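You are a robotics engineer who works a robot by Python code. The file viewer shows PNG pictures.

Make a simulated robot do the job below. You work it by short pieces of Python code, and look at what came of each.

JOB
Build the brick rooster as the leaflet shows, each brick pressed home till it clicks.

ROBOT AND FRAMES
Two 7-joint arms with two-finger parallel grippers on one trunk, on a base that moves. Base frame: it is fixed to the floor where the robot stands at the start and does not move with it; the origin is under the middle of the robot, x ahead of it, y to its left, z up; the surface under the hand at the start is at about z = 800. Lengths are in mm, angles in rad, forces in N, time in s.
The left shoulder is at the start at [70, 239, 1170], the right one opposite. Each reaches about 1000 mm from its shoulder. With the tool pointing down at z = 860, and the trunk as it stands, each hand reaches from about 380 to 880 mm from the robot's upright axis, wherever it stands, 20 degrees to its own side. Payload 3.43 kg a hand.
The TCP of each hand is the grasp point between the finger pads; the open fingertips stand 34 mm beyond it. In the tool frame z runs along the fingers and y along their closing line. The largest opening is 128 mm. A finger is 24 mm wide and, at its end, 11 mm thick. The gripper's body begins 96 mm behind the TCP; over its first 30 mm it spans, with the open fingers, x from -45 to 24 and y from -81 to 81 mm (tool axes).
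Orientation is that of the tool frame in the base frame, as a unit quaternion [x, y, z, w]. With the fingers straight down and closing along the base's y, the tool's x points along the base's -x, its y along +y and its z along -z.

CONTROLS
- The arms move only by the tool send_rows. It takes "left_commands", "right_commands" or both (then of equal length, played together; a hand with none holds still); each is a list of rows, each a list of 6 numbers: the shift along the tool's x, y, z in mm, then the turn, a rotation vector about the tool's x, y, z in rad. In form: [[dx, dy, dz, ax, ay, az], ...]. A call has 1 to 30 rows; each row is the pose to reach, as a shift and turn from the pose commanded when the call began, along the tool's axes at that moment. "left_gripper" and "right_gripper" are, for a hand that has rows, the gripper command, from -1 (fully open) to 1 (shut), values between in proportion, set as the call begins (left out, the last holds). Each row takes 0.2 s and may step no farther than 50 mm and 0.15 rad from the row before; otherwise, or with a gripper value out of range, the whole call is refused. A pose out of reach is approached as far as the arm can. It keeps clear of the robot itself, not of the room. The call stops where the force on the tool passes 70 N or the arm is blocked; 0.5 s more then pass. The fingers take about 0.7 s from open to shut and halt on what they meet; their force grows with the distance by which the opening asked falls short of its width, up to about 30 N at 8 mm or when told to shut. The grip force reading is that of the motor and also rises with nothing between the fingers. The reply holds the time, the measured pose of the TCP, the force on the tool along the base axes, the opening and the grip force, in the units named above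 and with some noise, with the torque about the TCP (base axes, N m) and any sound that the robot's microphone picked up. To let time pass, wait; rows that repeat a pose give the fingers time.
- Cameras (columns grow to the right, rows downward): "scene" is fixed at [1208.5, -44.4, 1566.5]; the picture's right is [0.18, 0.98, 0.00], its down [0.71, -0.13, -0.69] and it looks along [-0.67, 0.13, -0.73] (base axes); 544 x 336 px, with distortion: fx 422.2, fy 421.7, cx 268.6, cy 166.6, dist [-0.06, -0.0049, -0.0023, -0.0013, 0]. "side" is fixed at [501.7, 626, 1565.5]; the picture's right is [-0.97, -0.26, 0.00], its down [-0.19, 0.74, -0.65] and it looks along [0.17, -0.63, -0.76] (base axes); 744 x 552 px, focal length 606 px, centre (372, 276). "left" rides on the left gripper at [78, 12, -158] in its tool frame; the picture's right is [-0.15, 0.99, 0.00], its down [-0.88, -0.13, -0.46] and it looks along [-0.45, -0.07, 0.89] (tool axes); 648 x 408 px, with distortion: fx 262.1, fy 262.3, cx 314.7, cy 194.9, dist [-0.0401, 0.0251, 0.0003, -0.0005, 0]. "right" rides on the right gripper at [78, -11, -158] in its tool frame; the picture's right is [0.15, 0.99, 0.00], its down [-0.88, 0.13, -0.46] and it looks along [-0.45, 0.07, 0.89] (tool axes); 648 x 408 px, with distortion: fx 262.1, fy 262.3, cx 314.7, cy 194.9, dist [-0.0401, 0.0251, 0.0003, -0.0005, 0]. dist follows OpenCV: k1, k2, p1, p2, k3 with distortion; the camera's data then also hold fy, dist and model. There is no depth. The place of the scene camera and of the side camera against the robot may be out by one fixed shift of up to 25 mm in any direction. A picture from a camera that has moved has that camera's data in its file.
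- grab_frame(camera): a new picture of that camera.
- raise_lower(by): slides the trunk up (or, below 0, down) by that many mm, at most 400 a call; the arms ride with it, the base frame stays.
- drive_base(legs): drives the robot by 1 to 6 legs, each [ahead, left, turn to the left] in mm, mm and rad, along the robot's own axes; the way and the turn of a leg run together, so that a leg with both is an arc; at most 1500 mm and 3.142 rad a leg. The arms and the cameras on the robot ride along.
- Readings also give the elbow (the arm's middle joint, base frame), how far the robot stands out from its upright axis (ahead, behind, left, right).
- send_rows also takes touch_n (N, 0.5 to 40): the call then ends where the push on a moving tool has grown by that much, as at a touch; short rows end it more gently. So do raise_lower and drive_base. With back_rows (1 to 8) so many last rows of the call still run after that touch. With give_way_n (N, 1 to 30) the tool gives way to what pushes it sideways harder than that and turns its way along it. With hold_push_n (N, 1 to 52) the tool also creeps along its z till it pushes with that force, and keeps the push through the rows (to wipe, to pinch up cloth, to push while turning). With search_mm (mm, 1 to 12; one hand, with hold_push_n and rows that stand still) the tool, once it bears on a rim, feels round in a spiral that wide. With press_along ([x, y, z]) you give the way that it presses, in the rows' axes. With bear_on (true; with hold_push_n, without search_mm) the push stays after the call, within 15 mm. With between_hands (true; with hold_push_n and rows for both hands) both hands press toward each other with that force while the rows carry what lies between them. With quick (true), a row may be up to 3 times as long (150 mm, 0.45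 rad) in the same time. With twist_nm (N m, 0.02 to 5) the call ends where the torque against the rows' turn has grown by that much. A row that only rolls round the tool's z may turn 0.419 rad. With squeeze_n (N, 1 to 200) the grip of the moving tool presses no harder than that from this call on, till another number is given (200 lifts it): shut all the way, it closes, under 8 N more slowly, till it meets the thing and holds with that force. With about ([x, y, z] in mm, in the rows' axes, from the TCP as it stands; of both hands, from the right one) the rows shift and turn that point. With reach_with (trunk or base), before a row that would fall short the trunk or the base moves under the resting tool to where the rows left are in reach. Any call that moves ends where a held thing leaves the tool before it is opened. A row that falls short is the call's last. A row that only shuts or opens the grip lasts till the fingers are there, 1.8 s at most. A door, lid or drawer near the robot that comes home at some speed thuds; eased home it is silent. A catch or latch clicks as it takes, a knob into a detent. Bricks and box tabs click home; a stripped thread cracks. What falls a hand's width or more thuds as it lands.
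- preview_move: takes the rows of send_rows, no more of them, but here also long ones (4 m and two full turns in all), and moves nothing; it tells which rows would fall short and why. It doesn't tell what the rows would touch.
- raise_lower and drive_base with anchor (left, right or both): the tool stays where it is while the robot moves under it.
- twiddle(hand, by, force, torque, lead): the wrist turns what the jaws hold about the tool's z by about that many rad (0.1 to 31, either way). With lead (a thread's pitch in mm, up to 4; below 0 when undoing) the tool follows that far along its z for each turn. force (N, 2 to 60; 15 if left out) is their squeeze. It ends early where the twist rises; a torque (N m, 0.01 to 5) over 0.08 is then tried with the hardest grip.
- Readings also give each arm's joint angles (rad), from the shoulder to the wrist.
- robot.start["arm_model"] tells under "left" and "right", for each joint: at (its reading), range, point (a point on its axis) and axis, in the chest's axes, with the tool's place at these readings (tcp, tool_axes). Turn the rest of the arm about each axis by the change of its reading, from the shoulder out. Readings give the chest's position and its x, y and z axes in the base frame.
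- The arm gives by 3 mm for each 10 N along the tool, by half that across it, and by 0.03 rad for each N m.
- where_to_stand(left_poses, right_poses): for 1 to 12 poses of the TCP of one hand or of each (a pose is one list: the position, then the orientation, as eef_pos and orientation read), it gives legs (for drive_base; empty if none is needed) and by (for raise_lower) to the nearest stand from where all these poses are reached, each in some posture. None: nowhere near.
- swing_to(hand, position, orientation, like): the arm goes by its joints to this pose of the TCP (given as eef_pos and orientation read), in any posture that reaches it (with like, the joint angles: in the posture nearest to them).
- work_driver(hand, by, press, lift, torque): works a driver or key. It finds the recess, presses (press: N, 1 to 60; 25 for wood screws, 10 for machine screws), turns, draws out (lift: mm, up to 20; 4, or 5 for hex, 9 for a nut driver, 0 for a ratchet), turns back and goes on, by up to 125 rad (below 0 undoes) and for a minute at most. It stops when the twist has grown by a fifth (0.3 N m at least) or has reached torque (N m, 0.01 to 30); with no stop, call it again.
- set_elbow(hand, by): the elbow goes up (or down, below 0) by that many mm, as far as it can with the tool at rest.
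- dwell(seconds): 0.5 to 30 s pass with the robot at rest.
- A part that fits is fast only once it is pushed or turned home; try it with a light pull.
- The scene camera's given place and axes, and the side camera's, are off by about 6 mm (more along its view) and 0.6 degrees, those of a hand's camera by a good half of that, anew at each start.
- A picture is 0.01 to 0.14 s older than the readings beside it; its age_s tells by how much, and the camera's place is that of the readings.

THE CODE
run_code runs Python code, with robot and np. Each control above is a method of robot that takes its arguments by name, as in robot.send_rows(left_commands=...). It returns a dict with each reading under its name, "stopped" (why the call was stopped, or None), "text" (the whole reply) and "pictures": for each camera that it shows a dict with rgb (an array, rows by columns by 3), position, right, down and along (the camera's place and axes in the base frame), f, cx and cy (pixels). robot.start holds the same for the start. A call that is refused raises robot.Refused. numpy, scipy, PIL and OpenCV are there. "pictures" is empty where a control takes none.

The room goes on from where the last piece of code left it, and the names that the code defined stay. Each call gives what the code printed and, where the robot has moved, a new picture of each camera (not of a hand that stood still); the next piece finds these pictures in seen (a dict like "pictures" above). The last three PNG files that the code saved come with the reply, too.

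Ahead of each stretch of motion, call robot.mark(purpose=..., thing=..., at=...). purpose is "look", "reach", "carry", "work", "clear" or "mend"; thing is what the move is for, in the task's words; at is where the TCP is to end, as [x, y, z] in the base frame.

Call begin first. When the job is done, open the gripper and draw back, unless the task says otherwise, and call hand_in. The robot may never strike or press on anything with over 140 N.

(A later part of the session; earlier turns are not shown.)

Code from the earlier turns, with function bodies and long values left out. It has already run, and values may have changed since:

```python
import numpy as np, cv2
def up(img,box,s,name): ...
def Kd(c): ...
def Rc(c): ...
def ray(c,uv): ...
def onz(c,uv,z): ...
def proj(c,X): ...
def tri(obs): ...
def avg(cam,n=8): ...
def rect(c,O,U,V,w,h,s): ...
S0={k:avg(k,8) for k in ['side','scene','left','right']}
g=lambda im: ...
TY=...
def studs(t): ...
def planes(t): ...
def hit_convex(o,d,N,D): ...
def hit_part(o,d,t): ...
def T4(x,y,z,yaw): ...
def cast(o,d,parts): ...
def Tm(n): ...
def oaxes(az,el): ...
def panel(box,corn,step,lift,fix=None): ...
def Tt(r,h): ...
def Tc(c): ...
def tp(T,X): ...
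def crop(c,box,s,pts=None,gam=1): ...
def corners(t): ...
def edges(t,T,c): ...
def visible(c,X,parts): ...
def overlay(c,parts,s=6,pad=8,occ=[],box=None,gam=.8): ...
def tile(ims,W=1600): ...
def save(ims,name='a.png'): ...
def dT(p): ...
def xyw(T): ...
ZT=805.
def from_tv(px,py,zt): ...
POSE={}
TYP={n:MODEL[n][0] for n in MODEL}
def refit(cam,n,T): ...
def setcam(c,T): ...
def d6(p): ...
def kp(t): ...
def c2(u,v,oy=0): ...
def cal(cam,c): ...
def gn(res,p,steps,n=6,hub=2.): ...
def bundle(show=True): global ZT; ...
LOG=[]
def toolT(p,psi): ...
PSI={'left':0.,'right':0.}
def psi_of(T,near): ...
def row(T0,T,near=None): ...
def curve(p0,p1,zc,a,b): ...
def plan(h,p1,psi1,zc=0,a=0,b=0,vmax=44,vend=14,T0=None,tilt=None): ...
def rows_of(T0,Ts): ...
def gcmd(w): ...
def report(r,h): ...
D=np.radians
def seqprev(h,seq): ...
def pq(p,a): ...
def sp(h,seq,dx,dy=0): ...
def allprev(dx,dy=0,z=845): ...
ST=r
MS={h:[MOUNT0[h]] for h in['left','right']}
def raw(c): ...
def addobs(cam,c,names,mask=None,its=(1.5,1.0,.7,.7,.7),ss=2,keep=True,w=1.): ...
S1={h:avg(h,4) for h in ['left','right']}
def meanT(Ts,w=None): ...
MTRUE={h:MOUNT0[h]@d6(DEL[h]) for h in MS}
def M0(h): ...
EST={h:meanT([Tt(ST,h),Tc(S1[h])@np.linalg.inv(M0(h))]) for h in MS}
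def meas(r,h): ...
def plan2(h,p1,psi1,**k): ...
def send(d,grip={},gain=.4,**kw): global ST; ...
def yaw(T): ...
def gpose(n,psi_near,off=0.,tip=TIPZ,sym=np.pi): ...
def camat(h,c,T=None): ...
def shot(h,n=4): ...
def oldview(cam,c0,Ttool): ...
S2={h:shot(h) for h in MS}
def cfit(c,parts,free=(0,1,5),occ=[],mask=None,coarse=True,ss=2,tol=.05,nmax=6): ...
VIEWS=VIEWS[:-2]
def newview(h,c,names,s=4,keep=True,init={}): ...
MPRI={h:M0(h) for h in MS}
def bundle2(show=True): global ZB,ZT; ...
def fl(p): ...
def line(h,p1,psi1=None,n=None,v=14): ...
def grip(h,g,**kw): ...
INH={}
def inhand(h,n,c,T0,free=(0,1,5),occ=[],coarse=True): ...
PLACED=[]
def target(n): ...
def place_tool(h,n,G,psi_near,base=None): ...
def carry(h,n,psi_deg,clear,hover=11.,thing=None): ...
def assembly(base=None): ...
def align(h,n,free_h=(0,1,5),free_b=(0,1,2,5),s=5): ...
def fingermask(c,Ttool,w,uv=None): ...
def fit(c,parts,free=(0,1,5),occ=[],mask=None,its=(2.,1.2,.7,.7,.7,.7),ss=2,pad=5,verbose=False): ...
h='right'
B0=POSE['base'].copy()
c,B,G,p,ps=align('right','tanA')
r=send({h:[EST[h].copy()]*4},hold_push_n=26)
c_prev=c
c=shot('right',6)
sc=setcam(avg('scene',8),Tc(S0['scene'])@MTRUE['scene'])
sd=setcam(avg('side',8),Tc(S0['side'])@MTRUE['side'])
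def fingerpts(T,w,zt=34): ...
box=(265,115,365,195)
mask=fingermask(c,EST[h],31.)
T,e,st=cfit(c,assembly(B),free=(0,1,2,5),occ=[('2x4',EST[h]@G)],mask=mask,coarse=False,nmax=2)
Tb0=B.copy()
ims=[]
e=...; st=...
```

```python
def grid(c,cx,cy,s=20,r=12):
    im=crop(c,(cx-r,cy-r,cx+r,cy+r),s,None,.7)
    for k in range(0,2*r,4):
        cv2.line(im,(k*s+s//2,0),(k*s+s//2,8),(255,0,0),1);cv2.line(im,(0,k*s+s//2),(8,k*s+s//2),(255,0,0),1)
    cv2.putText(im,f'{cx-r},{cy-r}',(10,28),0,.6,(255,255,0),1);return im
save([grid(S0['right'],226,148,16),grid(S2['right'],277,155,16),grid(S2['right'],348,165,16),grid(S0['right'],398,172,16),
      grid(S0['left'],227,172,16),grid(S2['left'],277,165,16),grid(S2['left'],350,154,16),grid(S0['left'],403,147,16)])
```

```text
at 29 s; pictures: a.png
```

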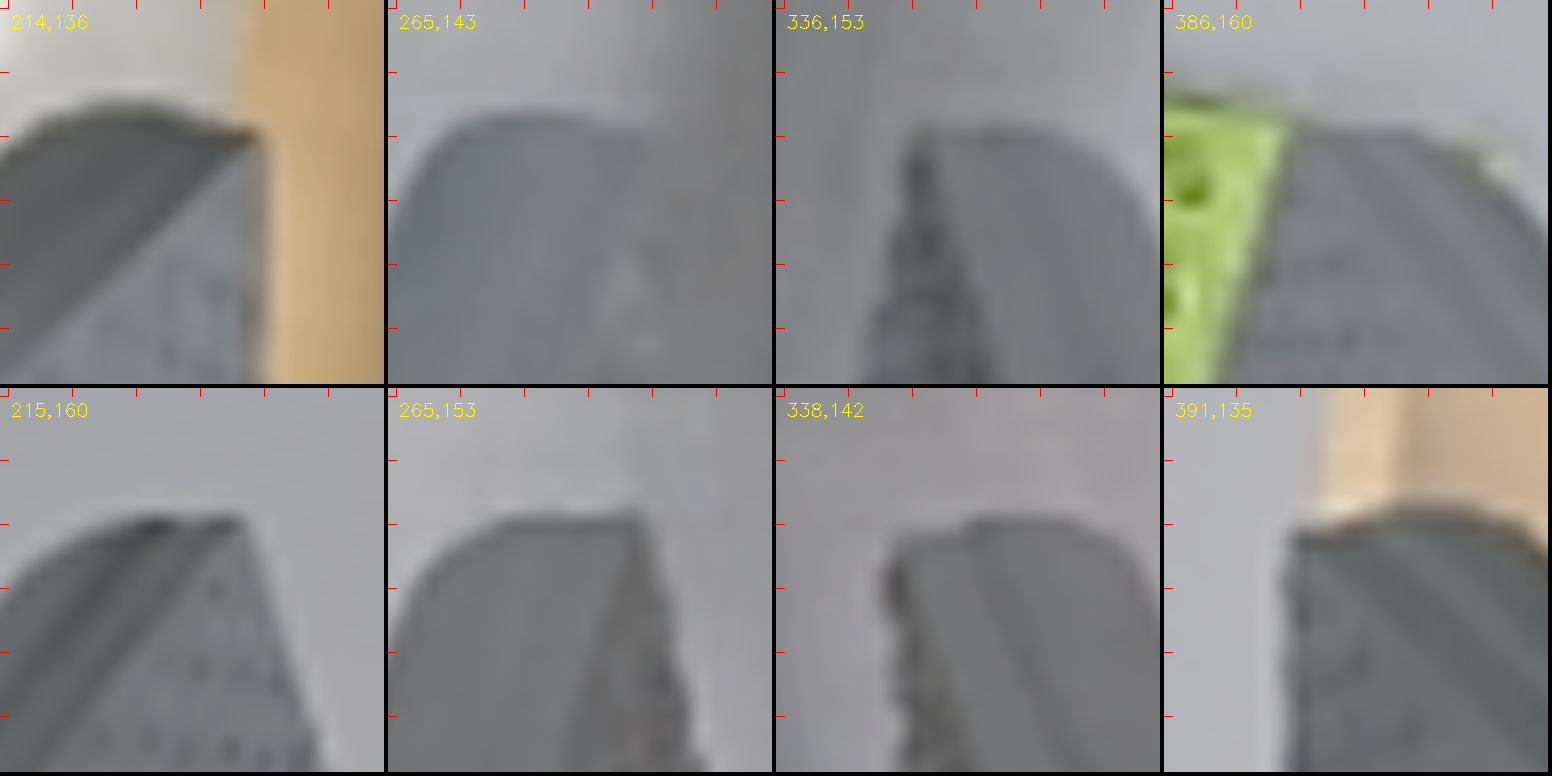

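```python
def rel(h,rows,g=None,**kw):
    """plain rows along the tool's axes; the estimate is taken anew from the readings"""
    global ST
    a={h+'_commands':[[float(x) for x in (list(q)+[0]*6)[:6]] for q in rows]}
    if g is not None: a[h+'_gripper']=g
    r=robot.send_rows(**a,**kw);ST=r;LOG.append(r['text']);EST[h]=meas(r,h);PSI[h]=psi_of(EST[h],PSI[h]);report(r,h);print('    est',EST[h][:3,3].round(1),'mean F',r.get(h+'_mean force'));return r
h='right'
robot.mark(purpose='mend',thing='tan 2x4 brick',at=fl(EST[h][:3,3]+[0,0,5]))
r=rel(h,[[0,0,-7.4]])
r=rel(h,[[0,0,0]],gcmd(40))
r=rel(h,[[0,0,-5.2]])
r=rel(h,[[0,0,0]],1.)
```

```text
t=29.9 right pos [628.4 -22.4 854.5] psi -1.60 zaxis [0. 0.] F [-0.5, 1.7, 13.1] M [-0.02, 0.1, 0.31] w 30.9 30.2 stopped None
    ["right joints allow a turn about the tool's z of: [4.712, -1.222]"]
    est [628.3 -22.3 854.4] mean F None
t=30.8 right pos [628.2 -22.3 854.6] psi -1.60 zaxis [-0. -2.] F [0.4, -0.2, -0.8] M [0.02, -0.01, -0.02] w 39.9 0.1 stopped None
    ["right joints allow a turn about the tool's z of: [4.712, -1.222]"]
    est [628.1 -22.2 854.6] mean F [0.01, 0.05, 0.08]
t=31.6 right pos [629.7 -23.7 855.4] psi -2.06 zaxis [-2. -2.] F [-0.3, -0.1, 0.7] M [0.0, -0.01, 0.0] w 39.9 0.0 stopped None
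    ["right joints allow a turn about the tool's z of: [4.712, -1.222]"]
    est [629.7 -23.7 855.3] mean F None
t=32.1 right pos [629.6 -23.7 855.6] psi -2.06 zaxis [-2. -2.] F [-0.2, -1.2, 0.3] M [0.05, -0.04, -0.03] w 30.9 30.3 stopped None
    ["right joints allow a turn about the tool's z of: [4.712, -1.222]"]
    est [629.6 -23.7 855.5] mean F [-0.39, -0.05, 0.36]
at 32 s; pictures: scene, side
```

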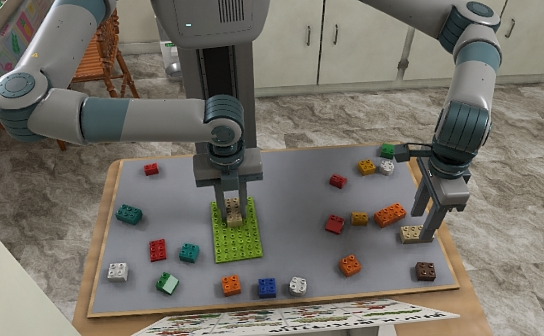

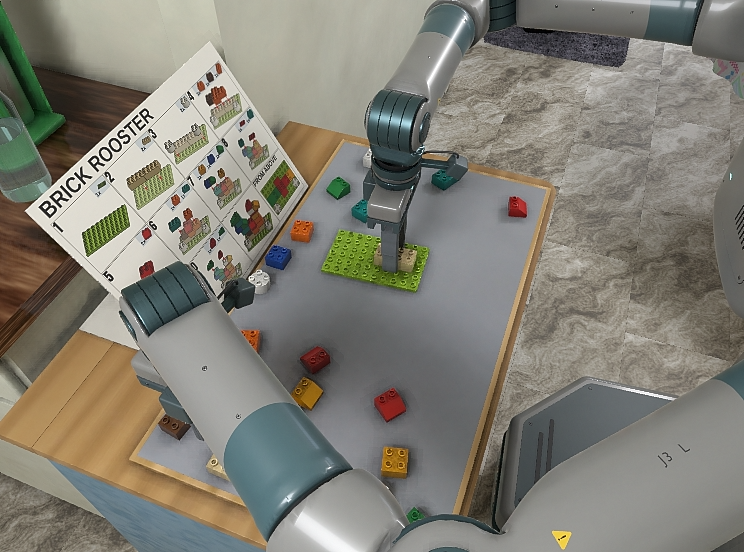

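```python
for t in LOG[-6:]: print([l for l in t.split('\n') if l.startswith(('right_joint','chest','trunk','right_eef','left_eef','right_elbow'))])
c_prev=c;B_prev=B
c=shot('right');mask=fingermask(c,EST[h],31.)
T,G2=inhand(h,'tanA',c,EST[h]@G,free=(0,1,2,5),occ=assembly(B),coarse=True)
B,e,st=cfit(c,assembly(B_prev),free=(0,1,2,5),occ=[('2x4',T)],mask=mask,coarse=True,nmax=3);print('plate',xyw(B)-xyw(B_prev),e,st)
print('brick on plate',(np.linalg.inv(B@Tm('tanA'))@T)[:3,3])
save([crop(c_prev,box,8,None,.7),crop(c,box,8,None,.7),overlay(c,assembly(B)+[('2x4',T)],5,4)])
```

```text
['left_eef_pos: [755.5, 349.0, 886.0]', 'right_eef_pos: [628.4, -22.3, 854.5]', 'right_joint angles: [1.435, 0.344, -1.63, 1.787, -1.724, 1.494, -1.662]', 'right_elbow: [552.1, -353.9, 1126.5]', 'trunk travel left (down, up): [-659.0, 281.0]', 'chest position: [77.9, 0.9, 1180.3]', 'chest axes: [[1.0, -0.0015, -0.0041], [0.0015, 1.0, -0.0014], [0.0041, 0.0014, 1.0]]']
['left_eef_pos: [753.7, 348.0, 886.2]', 'right_eef_pos: [628.4, -22.4, 854.5]', 'right_joint angles: [1.431, 0.342, -1.628, 1.782, -1.724, 1.494, -1.665]', 'right_elbow: [553.9, -352.1, 1122.1]', 'trunk travel left (down, up): [-659.0, 281.0]', 'chest position: [75.0, 1.4, 1182.0]', 'chest axes: [[1.0, -0.0019, -0.0026], [0.0019, 1.0, -0.0014], [0.0026, 0.0014, 1.0]]']
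['left_eef_pos: [755.3, 348.0, 886.0]', 'right_eef_pos: [628.4, -22.4, 854.5]', 'right_joint angles: [1.433, 0.342, -1.628, 1.785, -1.724, 1.496, -1.662]', 'right_elbow: [553.4, -354.0, 1120.4]', 'trunk travel left (down, up): [-659.0, 281.0]', 'chest position: [75.9, 2.2, 1180.6]', 'chest axes: [[1.0, -0.0018, -0.0037], [0.0018, 1.0, -0.0014], [0.0037, 0.0014, 1.0]]']
['left_eef_pos: [754.5, 348.2, 886.5]', 'right_eef_pos: [628.2, -22.3, 854.6]', 'right_joint angles: [1.435, 0.342, -1.628, 1.789, -1.723, 1.497, -1.658]', 'right_elbow: [551.7, -354.1, 1121.5]', 'trunk travel left (down, up): [-661.0, 279.0]', 'chest position: [76.2, 1.7, 1180.7]', 'chest axes: [[1.0, -0.0019, -0.0047], [0.0019, 1.0, -0.0011], [0.0047, 0.0011, 1.0]]']
['left_eef_pos: [754.4, 348.3, 886.3]', 'right_eef_pos: [629.7, -23.7, 855.4]', 'right_joint angles: [1.435, 0.344, -1.628, 1.787, -1.721, 1.499, -1.655]', 'right_elbow: [551.2, -354.6, 1124.8]', 'trunk travel left (down, up): [-661.0, 279.0]', 'chest position: [76.1, 1.8, 1180.7]', 'chest axes: [[1.0, -0.0019, -0.0047], [0.0019, 1.0, -0.0011], [0.0047, 0.0011, 1.0]]']
['left_eef_pos: [754.4, 348.2, 886.2]', 'right_eef_pos: [629.6, -23.7, 855.6]', 'right_joint angles: [1.435, 0.344, -1.628, 1.787, -1.721, 1.499, -1.655]', 'right_elbow: [554.0, -353.7, 1122.7]', 'trunk travel left (down, up): [-661.0, 279.0]', 'chest position: [76.2, 1.7, 1180.7]', 'chest axes: [[1.0, -0.0019, -0.0047], [0.0019, 1.0, -0.0011], [0.0047, 0.001, 1.0]]']
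in hand tanA tool xyz [ 2.59 -0.09 38.02] rot [ 0.   -0.    0.34] xaxis [ 1.    -0.01   0.001] 0.09 0.04
plate [ 0.68 -1.66  0.58 -0.13] 0.0677674412727356 0.022202004911456595
brick on plate [-0.302  0.024  3.35 ]
at 32 s; pictures: a.png
```

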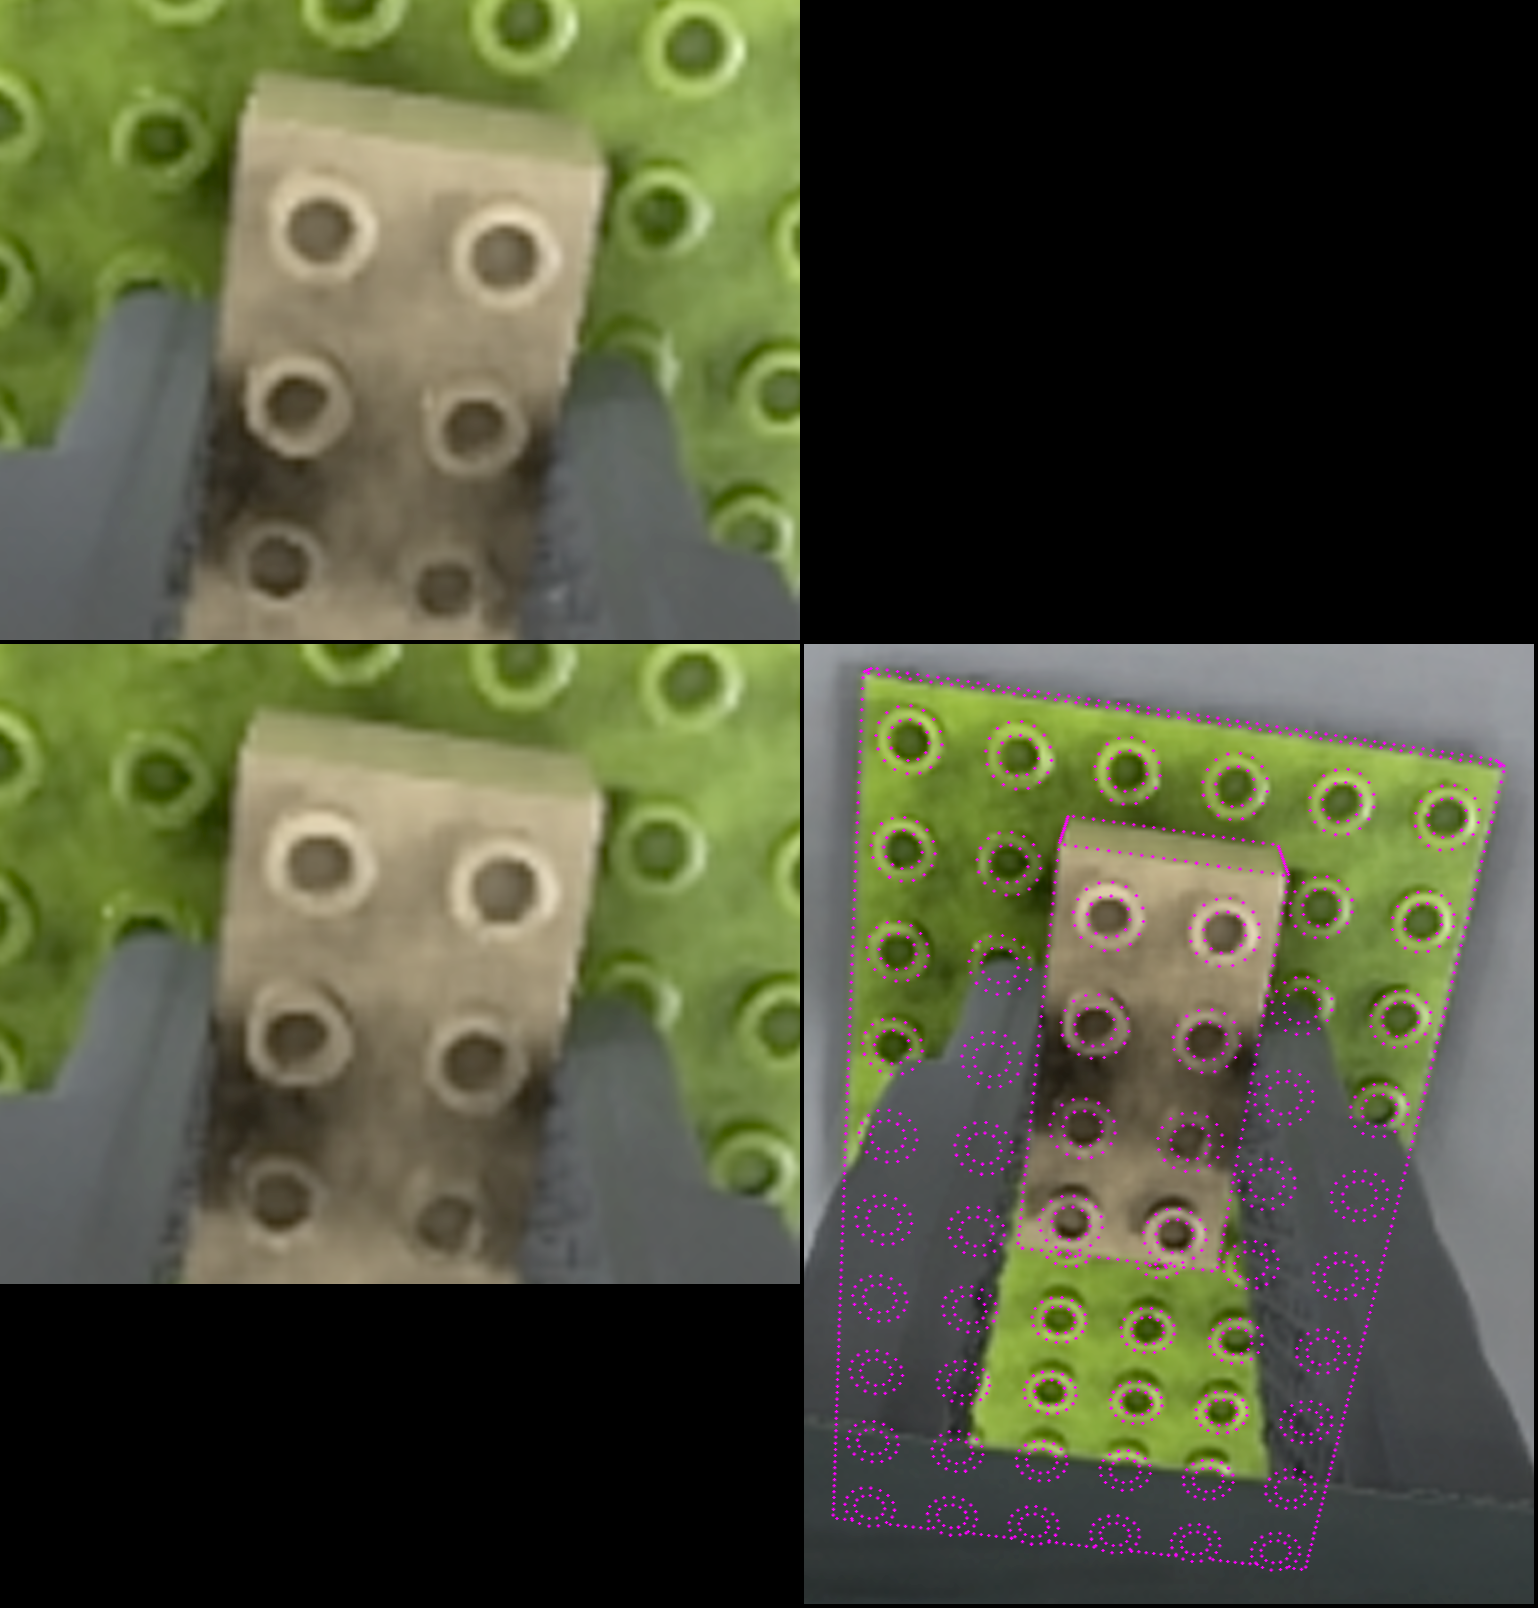

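```python
r=rel(h,[[0,0,0]],gcmd(40))
r=rel(h,[[0,0,-3.5],[0,0,-5.5]])
print(r['right_joint angles'])
```

```text
t=32.7 right pos [629.4 -23.6 855.8] psi -2.06 zaxis [-4.  -1.9] F [-0.3, 0.8, -0.1] M [-0.06, -0.02, 0.0] w 39.9 0.0 stopped None
    ["right joints allow a turn about the tool's z of: [4.712, -1.222]"]
    est [629.1 -24.1 855.2] mean F [-0.05, -0.54, 0.07]
t=33.5 right pos [628.  -24.7 862.6] psi -2.06 zaxis [-4.  -1.9] F [-0.7, -0.5, 0.2] M [0.03, 0.01, 0.01] w 39.9 0.1 stopped None
    ["right joints allow a turn about the tool's z of: [4.712, -1.222]"]
    est [628.3 -24.9 861.6] mean F None
[1.443, 0.344, -1.623, 1.791, -1.71, 1.506, -1.653]
at 34 s; pictures: scene, right, side
```

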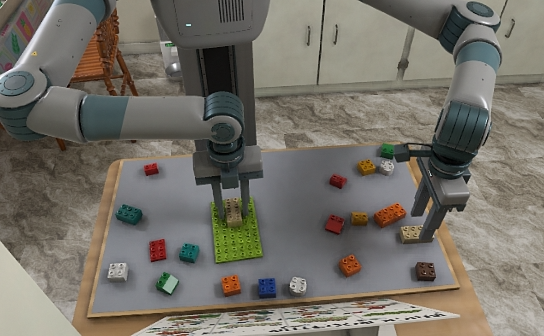

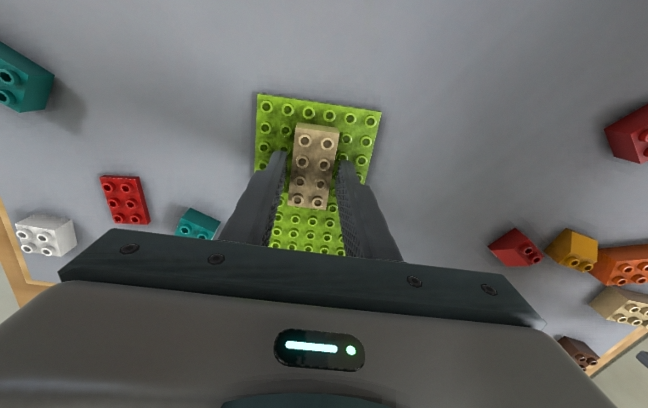

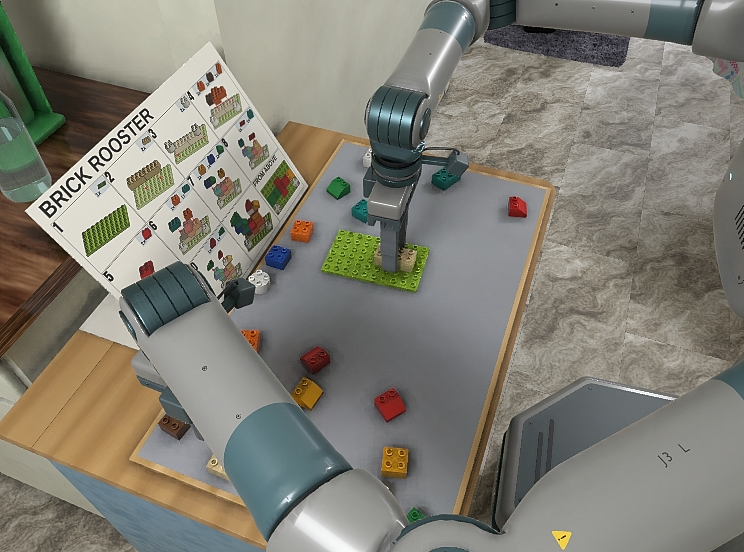

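```python
print(r['pictures'].keys())
print(np.array([m[:3,3] for m in MS['right']]))
c=shot('right');print((Tc(robot.grab_frame(camera=h)['pictures'][h])@np.linalg.inv(M0(h)))[:3,3],EST[h][:3,3])
mask=fingermask(c,EST[h],40.);B_prev=B;Tk=T
B,e,st=cfit(c,assembly(B_prev),free=(0,1,2,5),occ=[('2x4',Tk)],mask=mask,coarse=True,nmax=3);print('plate',xyw(B)-xyw(B_prev),e,st)
T,e,st=cfit(c,[('2x4',B@np.linalg.inv(B_prev)@Tk)],free=(0,1,2,5),occ=assembly(B),mask=mask,ss=3);print('brick on plate',(np.linalg.inv(B@Tm('tanA'))@T)[:3,3],'in tool',(np.linalg.inv(EST[h])@T)[:3,3])
```

```text
dict_keys([])
[[  79.142  -11.442 -159.642]
 [  78.     -13.    -158.3  ]
 [  77.83   -11.677 -160.257]
 [  77.636  -10.794 -160.216]
 [  77.379  -10.885 -160.281]
 [  77.254  -10.66  -158.593]
 [  78.246  -10.916 -159.978]
 [  78.32   -11.097 -159.5  ]
 [  78.423  -11.    -159.4  ]
 [  78.423  -11.    -159.4  ]
 [  78.224  -11.113 -159.58 ]
 [  78.374  -11.141 -159.224]
 [  78.174  -11.134 -159.324]
 [  78.863  -11.851 -158.165]
 [  77.582  -11.203 -157.171]]
[628.66  -25.078 860.54 ] [628.33  -24.889 861.57 ]
plate [-0.94 -1.32  0.16  0.01] 0.09054610133171082 0.04441986323159884
brick on plate [0.003 0.002 2.837] in tool [ 1.855 -0.207 44.431]
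at 34 s; pictures: none, as the robot has not moved
```

```python
print('26N picture');ims=newview('right',c_prev,['rplate','white','wingB'],keep=False)
print('now');ims=newview('right',c,['rplate','white','wingB'],keep=False)
sd2=setcam(avg('side',4),Tc(S0['side'])@MTRUE['side'])
m=np.zeros(sd2['rgb'].shape[:2],np.uint8);cv2.fillConvexPoly(m,cv2.convexHull(proj(sd2,tp(EST[h],[[x,y,zz] for x in(-34,34) for y in(-40,40) for zz in(45,-90)])).round().astype(np.int32)),1)
for cc in (sd,sd2):
    Tp,e,st=cfit(cc,[('base',Tb0)],mask=m,coarse=False,ss=3);print('side plate',xyw(Tp),e,st)
```

```text
26N picture
right rplate [ 0.6  -0.84  0.   -0.02] 0.048 0.02
right white [ 1.02 -1.7   0.    0.44] 0.064 0.01
right wingB [1.16 1.73 0.   0.05] 0.052 0.04
now
right rplate [ 0.72 -2.16  0.    0.01] 0.047 0.02
right white [ 1.09 -2.96  0.    0.36] 0.08 0.01
right wingB [1.29 1.28 0.   0.17] 0.05 0.04
side plate [659.61 -23.75 804.75  -1.34] 0.08508490771055222 0.11090101975015314
side plate [659.49 -25.5  804.75  -1.51] 0.08701686561107635 0.0871752111904959
at 34 s; pictures: none, as the robot has not moved
```

```python
def settle(h):
    robot.grab_frame(camera=h);c=robot.grab_frame(camera=h)['pictures'][h];return c
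MF={'right':meanT(MS['right'][7:13]),'left':M0('left')}
def meas(r,h):
    c=settle(h);MS[h].append(np.linalg.inv(Tt(r,h))@Tc(c));return Tc(c)@np.linalg.inv(MF[h])
robot.mark(purpose='work',thing='tan 2x4 brick',at=fl(EST[h][:3,3]-[0,0,3]))
r=rel(h,[[0,0,0]],1.)
r=rel(h,[[0,0,0]]*5,hold_push_n=34)
```

```text
t=34.6 right pos [627.8 -24.8 862.7] psi -2.18 zaxis [-2.1 -4. ] F [-0.4, -0.3, -0.4] M [-0.02, -0.03, 0.0] w 30.4 30.0 stopped None
    ["right joints allow a turn about the tool's z of: [4.712, -1.222]"]
    est [628.  -25.2 861.1] mean F [-0.41, -0.29, 0.05]
t=36.0 right pos [627.4 -24.6 859. ] psi -2.06 zaxis [-0.1 -6. ] F [-2.5, -4.8, 31.5] M [-0.15, 0.14, 0.02] w 30.4 30.2 stopped None
    ["right joints allow a turn about the tool's z of: [4.887, -1.222]", 'heard: click']
    est [628.1 -24.7 857.8] mean F [-0.96, -2.25, 19.09]
at 36 s; pictures: scene, right, side
```

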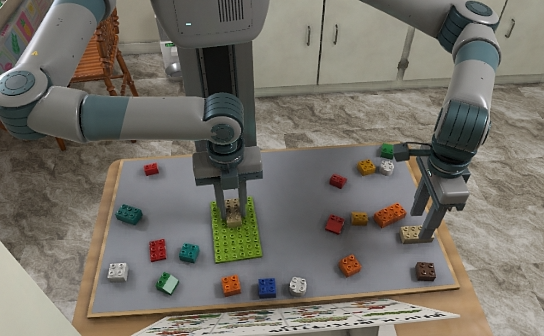

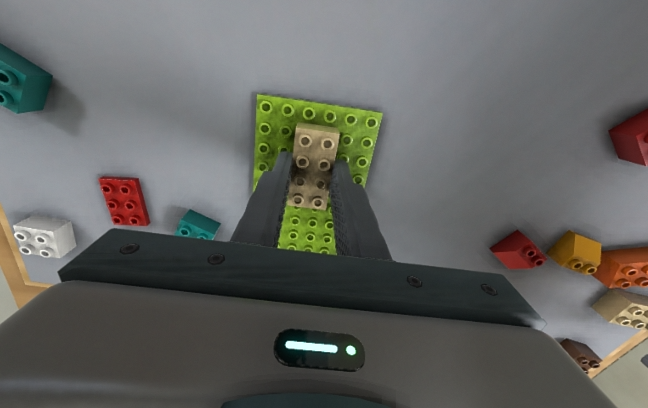

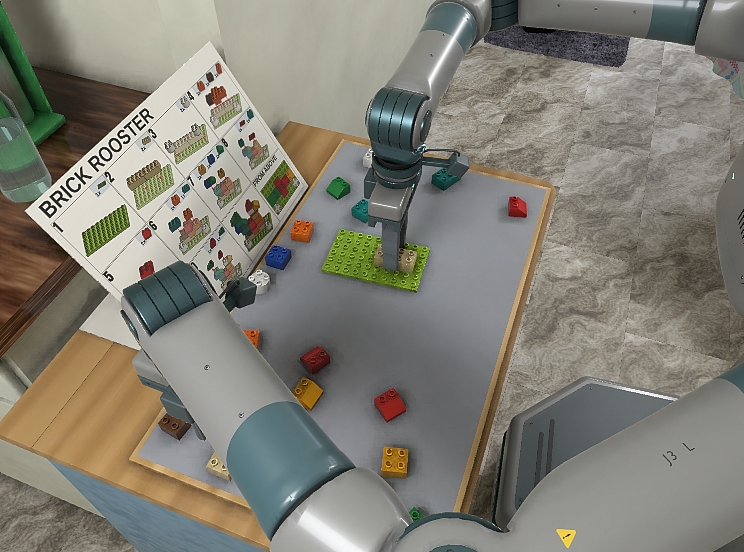

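```python
def meas(r,h):
    c=settle(h);MS[h].append(np.linalg.inv(Tt(r,h))@Tc(c));return meanT([Tt(r,h),Tc(c)@np.linalg.inv(M0(h))])
print('wall foot',onz(camat('right',S0['right'],VIEWS[2]['Tadj']),[(0,113),(185,160)],0),onz(sd,[(452,88),(415,146)],0))
c=shot('right');mask=fingermask(c,EST[h],31.)
B,e,st=cfit(c,assembly(B),free=(0,1,2,5),occ=[('2x4',B@Tm('tanA'))],mask=mask,coarse=False,nmax=3);print('plate',xyw(B),e,st)
T,e,st=cfit(c,[('2x4',B@Tm('tanA'))],free=(0,1,2,5),occ=assembly(B),mask=mask,ss=3,coarse=False);print('brick on plate',(np.linalg.inv(B@Tm('tanA'))@T)[:3,3],'in tool',(np.linalg.inv(EST[h])@T)[:3,3])
```

```text
wall foot [[  856.216 -1654.484     0.   ]
 [  965.667  -794.249     0.   ]] [[  765.285 -1830.655     0.   ]
 [  839.161 -1372.665     0.   ]]
plate [658.19 -25.9  806.66  -1.67] 0.07224449515342712 0.05076684933138678
brick on plate [-0.047  0.112  0.429] in tool [ 1.819  0.003 44.324]
at 36 s; pictures: none, as the robot has not moved
```

```python
PLACED.append('tanA');POSE['base']=B.copy();POSE['base'][2,3]=ZT
def release(h,w=44,back=None):
    F=ST[h+'_ft_force'][2];b=back if back is not None else max(0,F)*.3+2.5
    rel(h,[[0,0,-b*.6],[0,0,-b]]);rel(h,[[0,0,0]],gcmd(w))
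robot.mark(purpose='clear',thing='tan 2x4 brick',at=[575,-330,925])
release('right',46)
r=send({'right':plan2('right',[575,-330,925],D(-121.8),zc=915,a=22,b=0,vend=25)},gain=.7)
```

```text
t=36.8 right pos [627.4 -24.6 859. ] psi -2.06 zaxis [-0.1 -6. ] F [0.6, -0.5, 9.1] M [-0.03, -0.05, 0.1] w 30.4 30.3 stopped None
    ["right joints allow a turn about the tool's z of: [4.712, -1.222]"]
    est [627.7 -24.5 858.6] mean F None
t=37.5 right pos [627.1 -24.6 859.2] psi -2.06 zaxis [-2.1 -6. ] F [0.3, -0.1, -0.3] M [0.0, 0.03, -0.01] w 45.4 0.1 stopped None
    ["right joints allow a turn about the tool's z of: [4.712, -1.222]"]
    est [627.3 -24.6 858.8] mean F [0.33, 0.12, -0.41]
t=42.2 right pos [ 573.8 -332.9  919.6] psi -121.69 zaxis [-0.2  4.5] F [0.2, -0.2, -0.4] M [0.02, 0.02, 0.02] w 45.4 0.1 stopped None
    ["right joints allow a turn about the tool's z of: [2.967, -2.967]"]
    rows 17 meas-aim [-1.7 -2.8 -4.8] [ 4.7 -1.   2.6] est [ 573.3 -332.8  920.2] j [1.433, 1.087, -1.475, 2.121, -1.642, 1.574, 0.009]
at 42 s; pictures: scene, right, side
```

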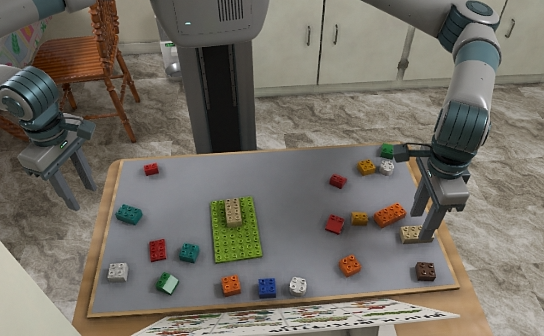

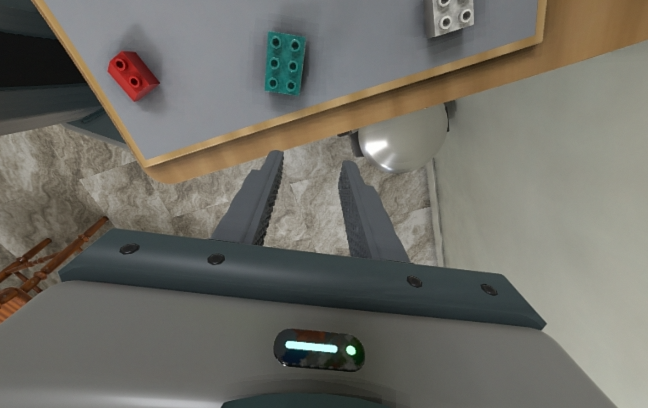

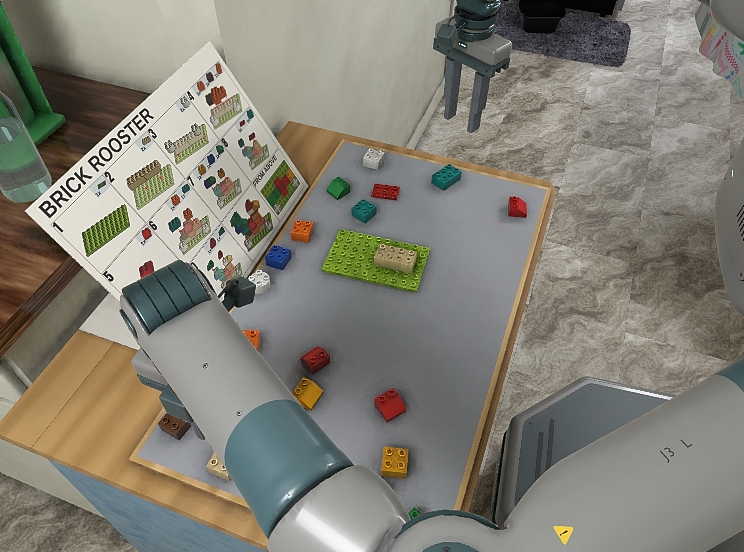

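```python
TIPX=np.array([[11.4,-64.65,32.7],[-11.4,-64.65,32.7],[11.4,64.65,32.7],[-11.4,64.65,32.7]])
Bnow=POSE['base'].copy()
S3={h:shot(h) for h in ['left','right']}
ims=newview('right',S3['right'],['teal3','comb','rplate','teal2','white','gs2'])
EST['left']=meanT([EST['left'],meas(ST,'left')]);S3['left']=camat('left',S3['left'])
ims+=newview('left',S3['left'],['tanB','or24','brown','rdA','yel']);save(ims)
POSE['base']=B0.copy();MPRI.update({h:M0(h) for h in MS})
bundle2();POSE['base']=Bnow;POSE['base'][2,3]=ZT
EST['right']=VIEWS[-2]['Tadj'].copy();EST['left']=VIEWS[-1]['Tadj'].copy()
print(xyw(POSE['tanB']),EST['left'][:3,3])
```

```text
right teal3 [-3.05 -0.34  0.    0.18] 0.059 0.0
right comb [-4.12  0.21  0.   -0.38] 0.082 0.01
Traceback (most recent call last):
  File "code20", line 7, in newview
    t=TYP[n];T,e,st=cfit(c,[(t,init.get(n,POSE[n]))],mask=mask,free=(0,1,2,5) if n=='base' else (0,1,5),coarse=n!='base');print(h,n,xyw(T)-xyw(POSE[n]),round(e,3),round(st,2))
                    ~~~~^^^^^^^^^^^^^^^^^^^^^^^^^^^^^^^^^^^^^^^^^^^^^^^^^^^^^^^^^^^^^^^^^^^^^^^^^^^^^^^^^^^^^^^^^^^^^^^^^
  File "code19", line 6, in cfit
    Tp=T;T,e,st=fit(c,[(t,T@R) for t,R in rel],free,occ,mask,its,ss,pad=8 if k==0 else 5)
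                ~~~^^^^^^^^^^^^^^^^^^^^^^^^^^^^^^^^^^^^^^^^^^^^^^^^^^^^^^^^^^^^^^^^^^^^^^
  File "code23", line 16, in fit
    d=ray(c,np.c_[jj.ravel(),ii.ravel()]);o=np.array(c['position'],float)
  File "code2", line 11, in ray
    n=cv2.undistortPointsIter(uv,K,d,None,None,(3,50,1e-9)).reshape(-1,2)
      ~~~~~~~~~~~~~~~~~~~~~~~^^^^^^^^^^^^^^^^^^^^^^^^^^^^^^
cv2.error: OpenCV(4.12.0) /io/opencv/modules/calib3d/src/undistort.dispatch.cpp:347: error: (-215:Assertion failed) CV_IS_MAT(_src) && CV_IS_MAT(_dst) && (_src->rows == 1 || _src->cols == 1) && (_dst->rows == 1 || _dst->cols == 1) && _src->cols + _src->rows - 1 == _dst->rows + _dst->cols - 1 && (CV_MAT_TYPE(_src->type) == CV_32FC2 || CV_MAT_TYPE(_src->type) == CV_64FC2) && (CV_MAT_TYPE(_dst->type) == CV_32FC2 || CV_MAT_TYPE(_dst->type) == CV_64FC2) in function 'cvUndistortPointsInternal'
at 42 s; pictures: none, as the robot has not moved
```

```python
ims=newview('right',S3['right'],['teal3','comb','white'],init={n:T4(-3,0,0,0)@POSE[n] for n in['teal3','comb','white']})
EST['left']=meanT([EST['left'],meas(ST,'left')]);S3['left']=camat('left',S3['left'])
ims+=newview('left',S3['left'],['tanB','or24','brown','rdA','yel']);save(ims)
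POSE['base']=B0.copy();MPRI.update({h:M0(h) for h in MS});TY['base']=(10,6,4.8,'b')
bundle2();TY['base']=(10,6,6.4,'b');POSE['base']=Bnow;POSE['base'][2,3]=ZT
EST['right']=VIEWS[-2]['Tadj'].copy();EST['left']=VIEWS[-1]['Tadj'].copy()
print(xyw(POSE['tanB']),EST['left'][:3,3])
def fixedcam(k,n=4): return setcam(avg(k,n),Tc(S0[k])@MTRUE[k])
def plate_fixed(k,mask=None):
    cc=fixedcam(k);B,e,st=cfit(cc,assembly(),coarse=False,ss=2,mask=mask,nmax=3);print(k,'plate',xyw(B),round(e,3),round(st,2));return B,cc
B,cc=plate_fixed('side');B2,cc2=plate_fixed('scene');POSE['base']=meanT([B,B2])
```

```text
right teal3 [-3.05 -0.33  0.    0.18] 0.059 0.0
right comb [-4.12  0.2   0.   -0.35] 0.082 0.04
right white [-2.5  -0.21  0.    0.65] 0.064 0.03
left tanB [-0.8  -0.23  0.   -0.04] 0.084 0.01
left or24 [-0.8  -0.2   0.    0.02] 0.061 0.02
left brown [-0.75 -0.34  0.   -0.15] 0.086 0.03
left rdA [-0.74 -0.37  0.    0.25] 0.094 0.01
left yel [-0.84 -0.39  0.    0.22] 0.059 0.01
left [-0.609  2.435  2.04 ] [0.472 5.676 0.393] sd [0.285 0.353 0.514] [1.26  0.875 0.972]
right [ 2.72   3.965 -3.019] [ 4.017 -1.214  0.135] sd [0.307 0.363 0.523] [1.213 0.911 0.939]
scene [-4.471 -7.197 10.386] [ 2.258 -5.141  6.958] sd [1.105 1.091 0.629] [1.056 1.121 0.717]
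side [8.857 2.706 0.019] [-4.698  0.292  1.603] sd [1.853 1.274 0.886] [1.241 2.009 1.396]
ZT,ZB 807.9462801474572 809.5991875245334 [0.566 0.576]
[('left', 0.14), ('left', 0.07), ('right', 0.08), ('right', 0.11), ('scene', 0.14), ('side', 0.13), ('left', 0.13), ('right', 0.1), ('right', 0.11), ('left', 0.06)]
[array([-0.067, -0.248,  0.033,  0.413, -0.437, -0.39 ,  0.054,  0.607]), array([ 0.735,  0.115,  0.032,  1.066, -0.064, -0.232,  0.2  , -0.165])]
left [-0.636  1.958 -0.134] [-0.146  0.392 -0.046]
left [-0.216  0.477  0.268] [-0.257  0.141 -0.506]
right [-0.439 -0.558  0.146] [ 0.26   0.337 -0.662]
right [-0.221 -1.161  0.607] [ 0.805 -0.017 -0.72 ]
left [ 0.717 -0.043 -0.471] [ 0.093 -0.268  0.186]
right [-0.822 -0.406  0.523] [-0.02  -0.102  1.691]
right [ 1.174 -0.235 -1.045] [-0.852  0.141  0.069]
left [0.492 0.511 0.114] [-0.005 -0.15   0.273]
[755.02 349.92 807.95  82.58] [755.838 347.452 885.428]
side plate [657.82 -26.33 807.95  -1.69] 0.096 0.07
scene plate [658.33 -26.08 807.95  -1.67] 0.084 0.07
at 42 s; pictures: a.png
```

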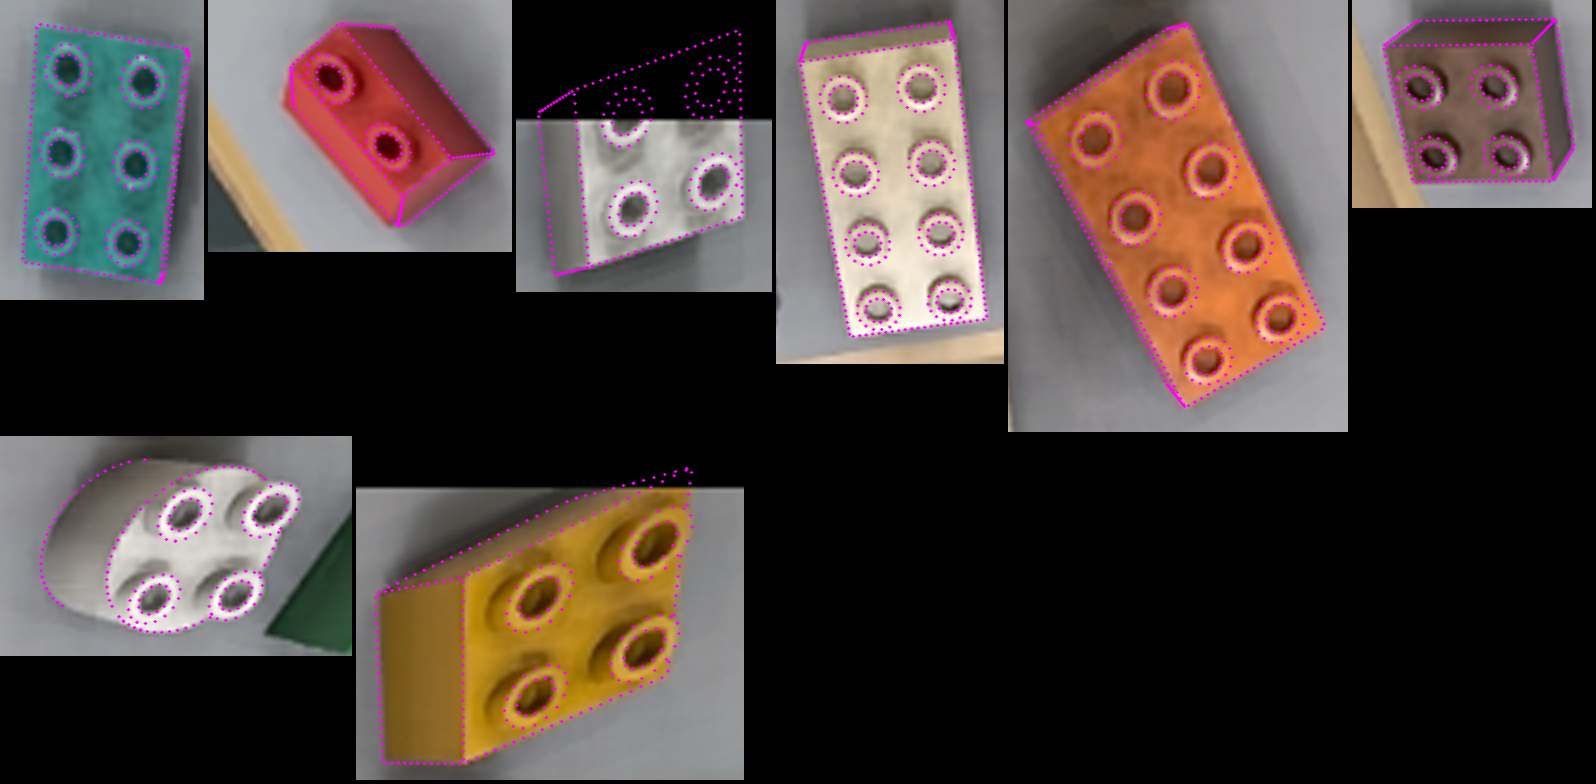

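```python
cc=camat('right',S3['right'],EST['right'])
for LIP in (3.6,4.8,5.6,6.4,7.5):
    print(LIP,[round(fit(c_,[('s2',POSE[n_])],its=(1,.7,.7,.7),ss=3)[1],4) for c_,n_ in ((cc,'comb'),(camat('right',S2['right'],VIEWS[7]['Tadj']),'comb'),(camat('left',S1['left'],VIEWS[1]['Tadj']),'wingF'))])
TIPZ=8.
def gpose(n,psi_near,off=0.,tip=None,sym=np.pi):
    T=POSE[n];a=yaw(T);psi=a+sym*np.round((D(psi_near)-a)/sym);p=tp(T,[off,0,0]);p[2]=ZT+(TIPZ if tip is None else tip)+34;return p,psi
def take(h,n,psi_deg,thing,**k):
    p,ps=gpose(n,psi_deg,**k);robot.mark(purpose='reach',thing=thing,at=fl(p))
    send({h:line(h,p,ps)},gain=.7);grip(h,1.)
    c=shot(h);T,G=inhand(h,n,c,POSE[n],coarse=True);INH[h]=G;print('moved',xyw(T)-xyw(POSE[n]))
    T2,G2=inhand(h,n,c,T,free=(0,1,2,5),coarse=False)
    save([overlay(c,[(TYP[n],T)],7,22)]);return c,G,G2
def grip(h,g,**kw): return send({h:[EST[h].copy()]},{h:g},gain=.5,**kw)
c,G,G2=take('left','tanB',83,'tan 2x4 brick')
```

```text
3.6 [0.0804, 0.053, 0.0617]
4.8 [0.0736, 0.0489, 0.0616]
5.6 [0.0699, 0.0468, 0.0616]
6.4 [0.0674, 0.0452, 0.0616]
7.5 [0.067, 0.0445, 0.0615]
t=44.2 left pos [753.4 350.  850.5] psi 82.71 zaxis [0. 0.] F [-0.8, -0.2, -0.2] M [-0.01, 0.01, -0.01] w 47.8 0.1 stopped None
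    ["left joints allow a turn about the tool's z of: [1.92, -4.189]"]
    rows 3 meas-aim [-1.6  0.1  0.9] [-0.  -0.3  1.7] est [753.9 350.  850.6] j [1.311, 0.789, -1.391, 1.421, -1.752, 1.534, -1.079]
t=44.8 left pos [753.4 350.1 850.4] psi 82.71 zaxis [-2.8  0.2] F [-0.8, -0.4, 0.8] M [0.01, -0.05, -0.01] w 30.6 30.0 stopped None
    ["left joints allow a turn about the tool's z of: [1.92, -4.189]"]
    rows 1 meas-aim [-0.5  0.2  0.1] [0.2 2.2 0.7] est [753.6 350.1 850.6] j [1.312, 0.789, -1.393, 1.421, -1.751, 1.536, -1.079]
in hand tanB tool xyz [ 1.01 -0.28 42.7 ] rot [ 0.    0.   -0.17] xaxis [-1.    -0.004 -0.   ] 0.104 0.01
moved [-1.28 -0.85  0.   -0.16]
in hand tanB tool xyz [ 1.42 -0.23 41.64] rot [ 0.    0.   -0.01] xaxis [-1.    -0.005 -0.   ] 0.102 0.05
at 45 s; pictures: scene, left, side, a.png
```

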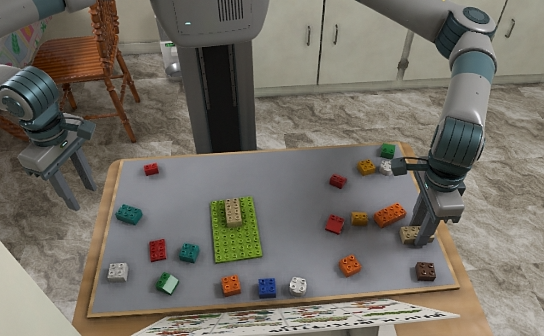

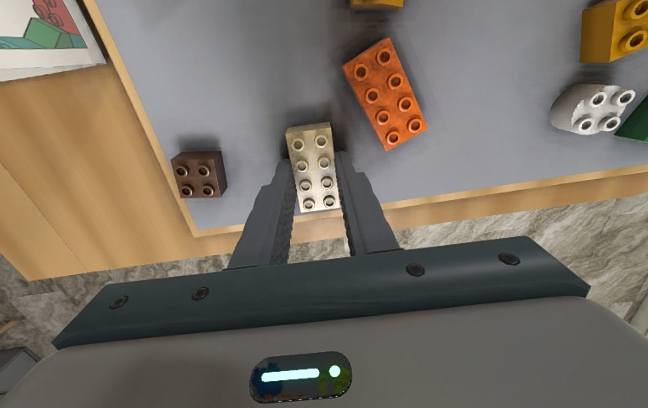

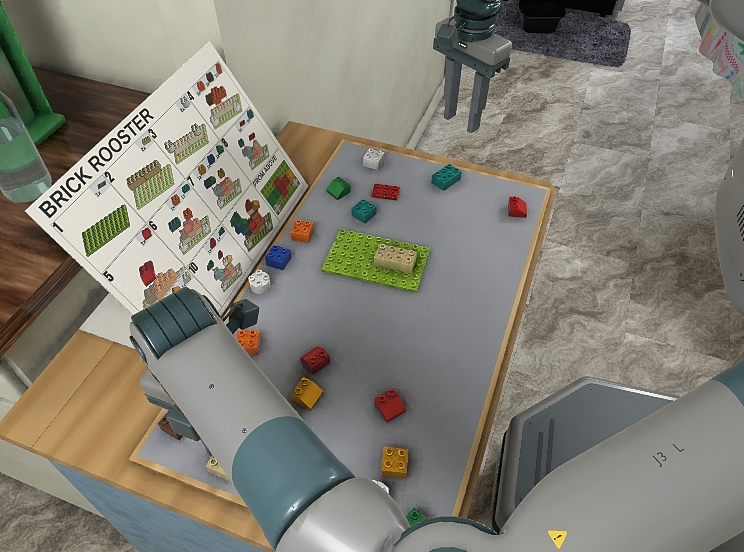

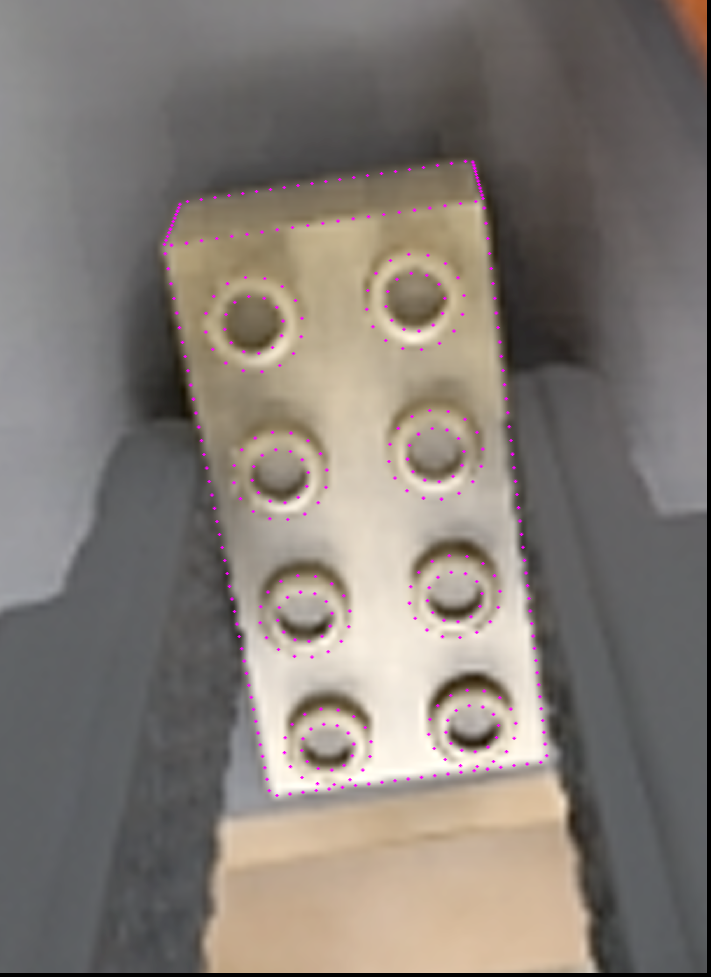

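```python
LIP=7.0;BIAS=1.4
def bias_G(h,n,c,G):
    T=EST[h]@G;T[2,3]+=BIAS;o=c['position'];v=T[:3,3]+[0,0,20]-o;T[:2,3]+=v[:2]/v[2]*BIAS
    T,G=inhand(h,n,c,T,coarse=False);INH[h]=G;return G
def carry(h,n,psi_deg,clear,hover=9.,off=(0,0),thing=None,b=8):
    p,ps=place_tool(h,n,INH[h],D(psi_deg));p[2]+=BIAS;robot.mark(purpose='carry',thing=thing or n,at=fl(p))
    Ts=plan2(h,p+POSE['base'][:3,:3]@[off[0],off[1],hover],ps,zc=clear+INH[h][2,3],a=14,b=b,vend=12);return send({h:Ts},gain=.8)
AL={}
def align(h,n,free_h=(0,1,5),s=5,coarse=False,B=None,show=True):
    c=shot(h);Th=EST[h]@INH[h];mask=fingermask(c,EST[h],31.)
    if B is None: B=POSE['base'].copy();B[2,3]=ZT+BIAS
    B,e,st=cfit(c,assembly(B),free=(0,1,2,5),occ=[(TYP[n],Th)],mask=mask,coarse=coarse,nmax=4,tol=.08);print('plate',xyw(B)-xyw(POSE['base']),round(e,3),round(st,2))
    T,G=inhand(h,n,c,Th,free=free_h,occ=assembly(B),coarse=False);print('   slip',(G-INH[h])[:3,3].round(2))
    p,ps=place_tool(h,n,G,PSI[h],B);go=p-EST[h][:3,3];print('TO GO',go.round(2),'turn %.2f'%np.degrees(ps-PSI[h]),'tilt',(T[:2,2]*1000).round(1))
    if show: save([overlay(c,assembly(B)+[(TYP[n],T)],s,4)])
    AL.update(c=c,B=B,G=G,go=go,turn=ps-PSI[h],T=T);INH[h]=G
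G=bias_G('left','tanB',c,G)
r=carry('left','tanB',-2,ZT+55,off=(4,0),thing='tan 2x4 brick',b=22)
align('left','tanB',coarse=True)
```

```text
in hand tanB tool xyz [ 1.57 -0.2  41.3 ] rot [0.   0.   0.01] xaxis [-1.    -0.004 -0.   ] 0.098 0.01
t=48.8 left pos [698.1 -26.3 864.7] psi -1.26 zaxis [-2.  2.] F [0.9, -1.0, 0.3] M [-0.04, 0.03, -0.01] w 30.6 29.5 stopped None
    ["left joints allow a turn about the tool's z of: [1.047, -5.061]"]
    rows 15 meas-aim [ 1.9  0.3 -0.9] [2.3 1.6 2.4] est [697.2 -26.8 865.3] j [1.381, 0.187, -1.503, 1.461, -1.763, 1.581, -1.897]
plate [-0.57  0.15  1.48  0.01] 0.078 0.01
in hand tanB tool xyz [ 1.72 -0.15 41.3 ] rot [0.   0.   0.15] xaxis [-1.    -0.001 -0.   ] 0.082 0.01
   slip [0.16 0.05 0.  ]
TO GO [-5.94 -0.05 -8.19] turn -0.25 tilt [ 1.2 -0.9]
at 49 s; pictures: scene, left, side, a.png
```

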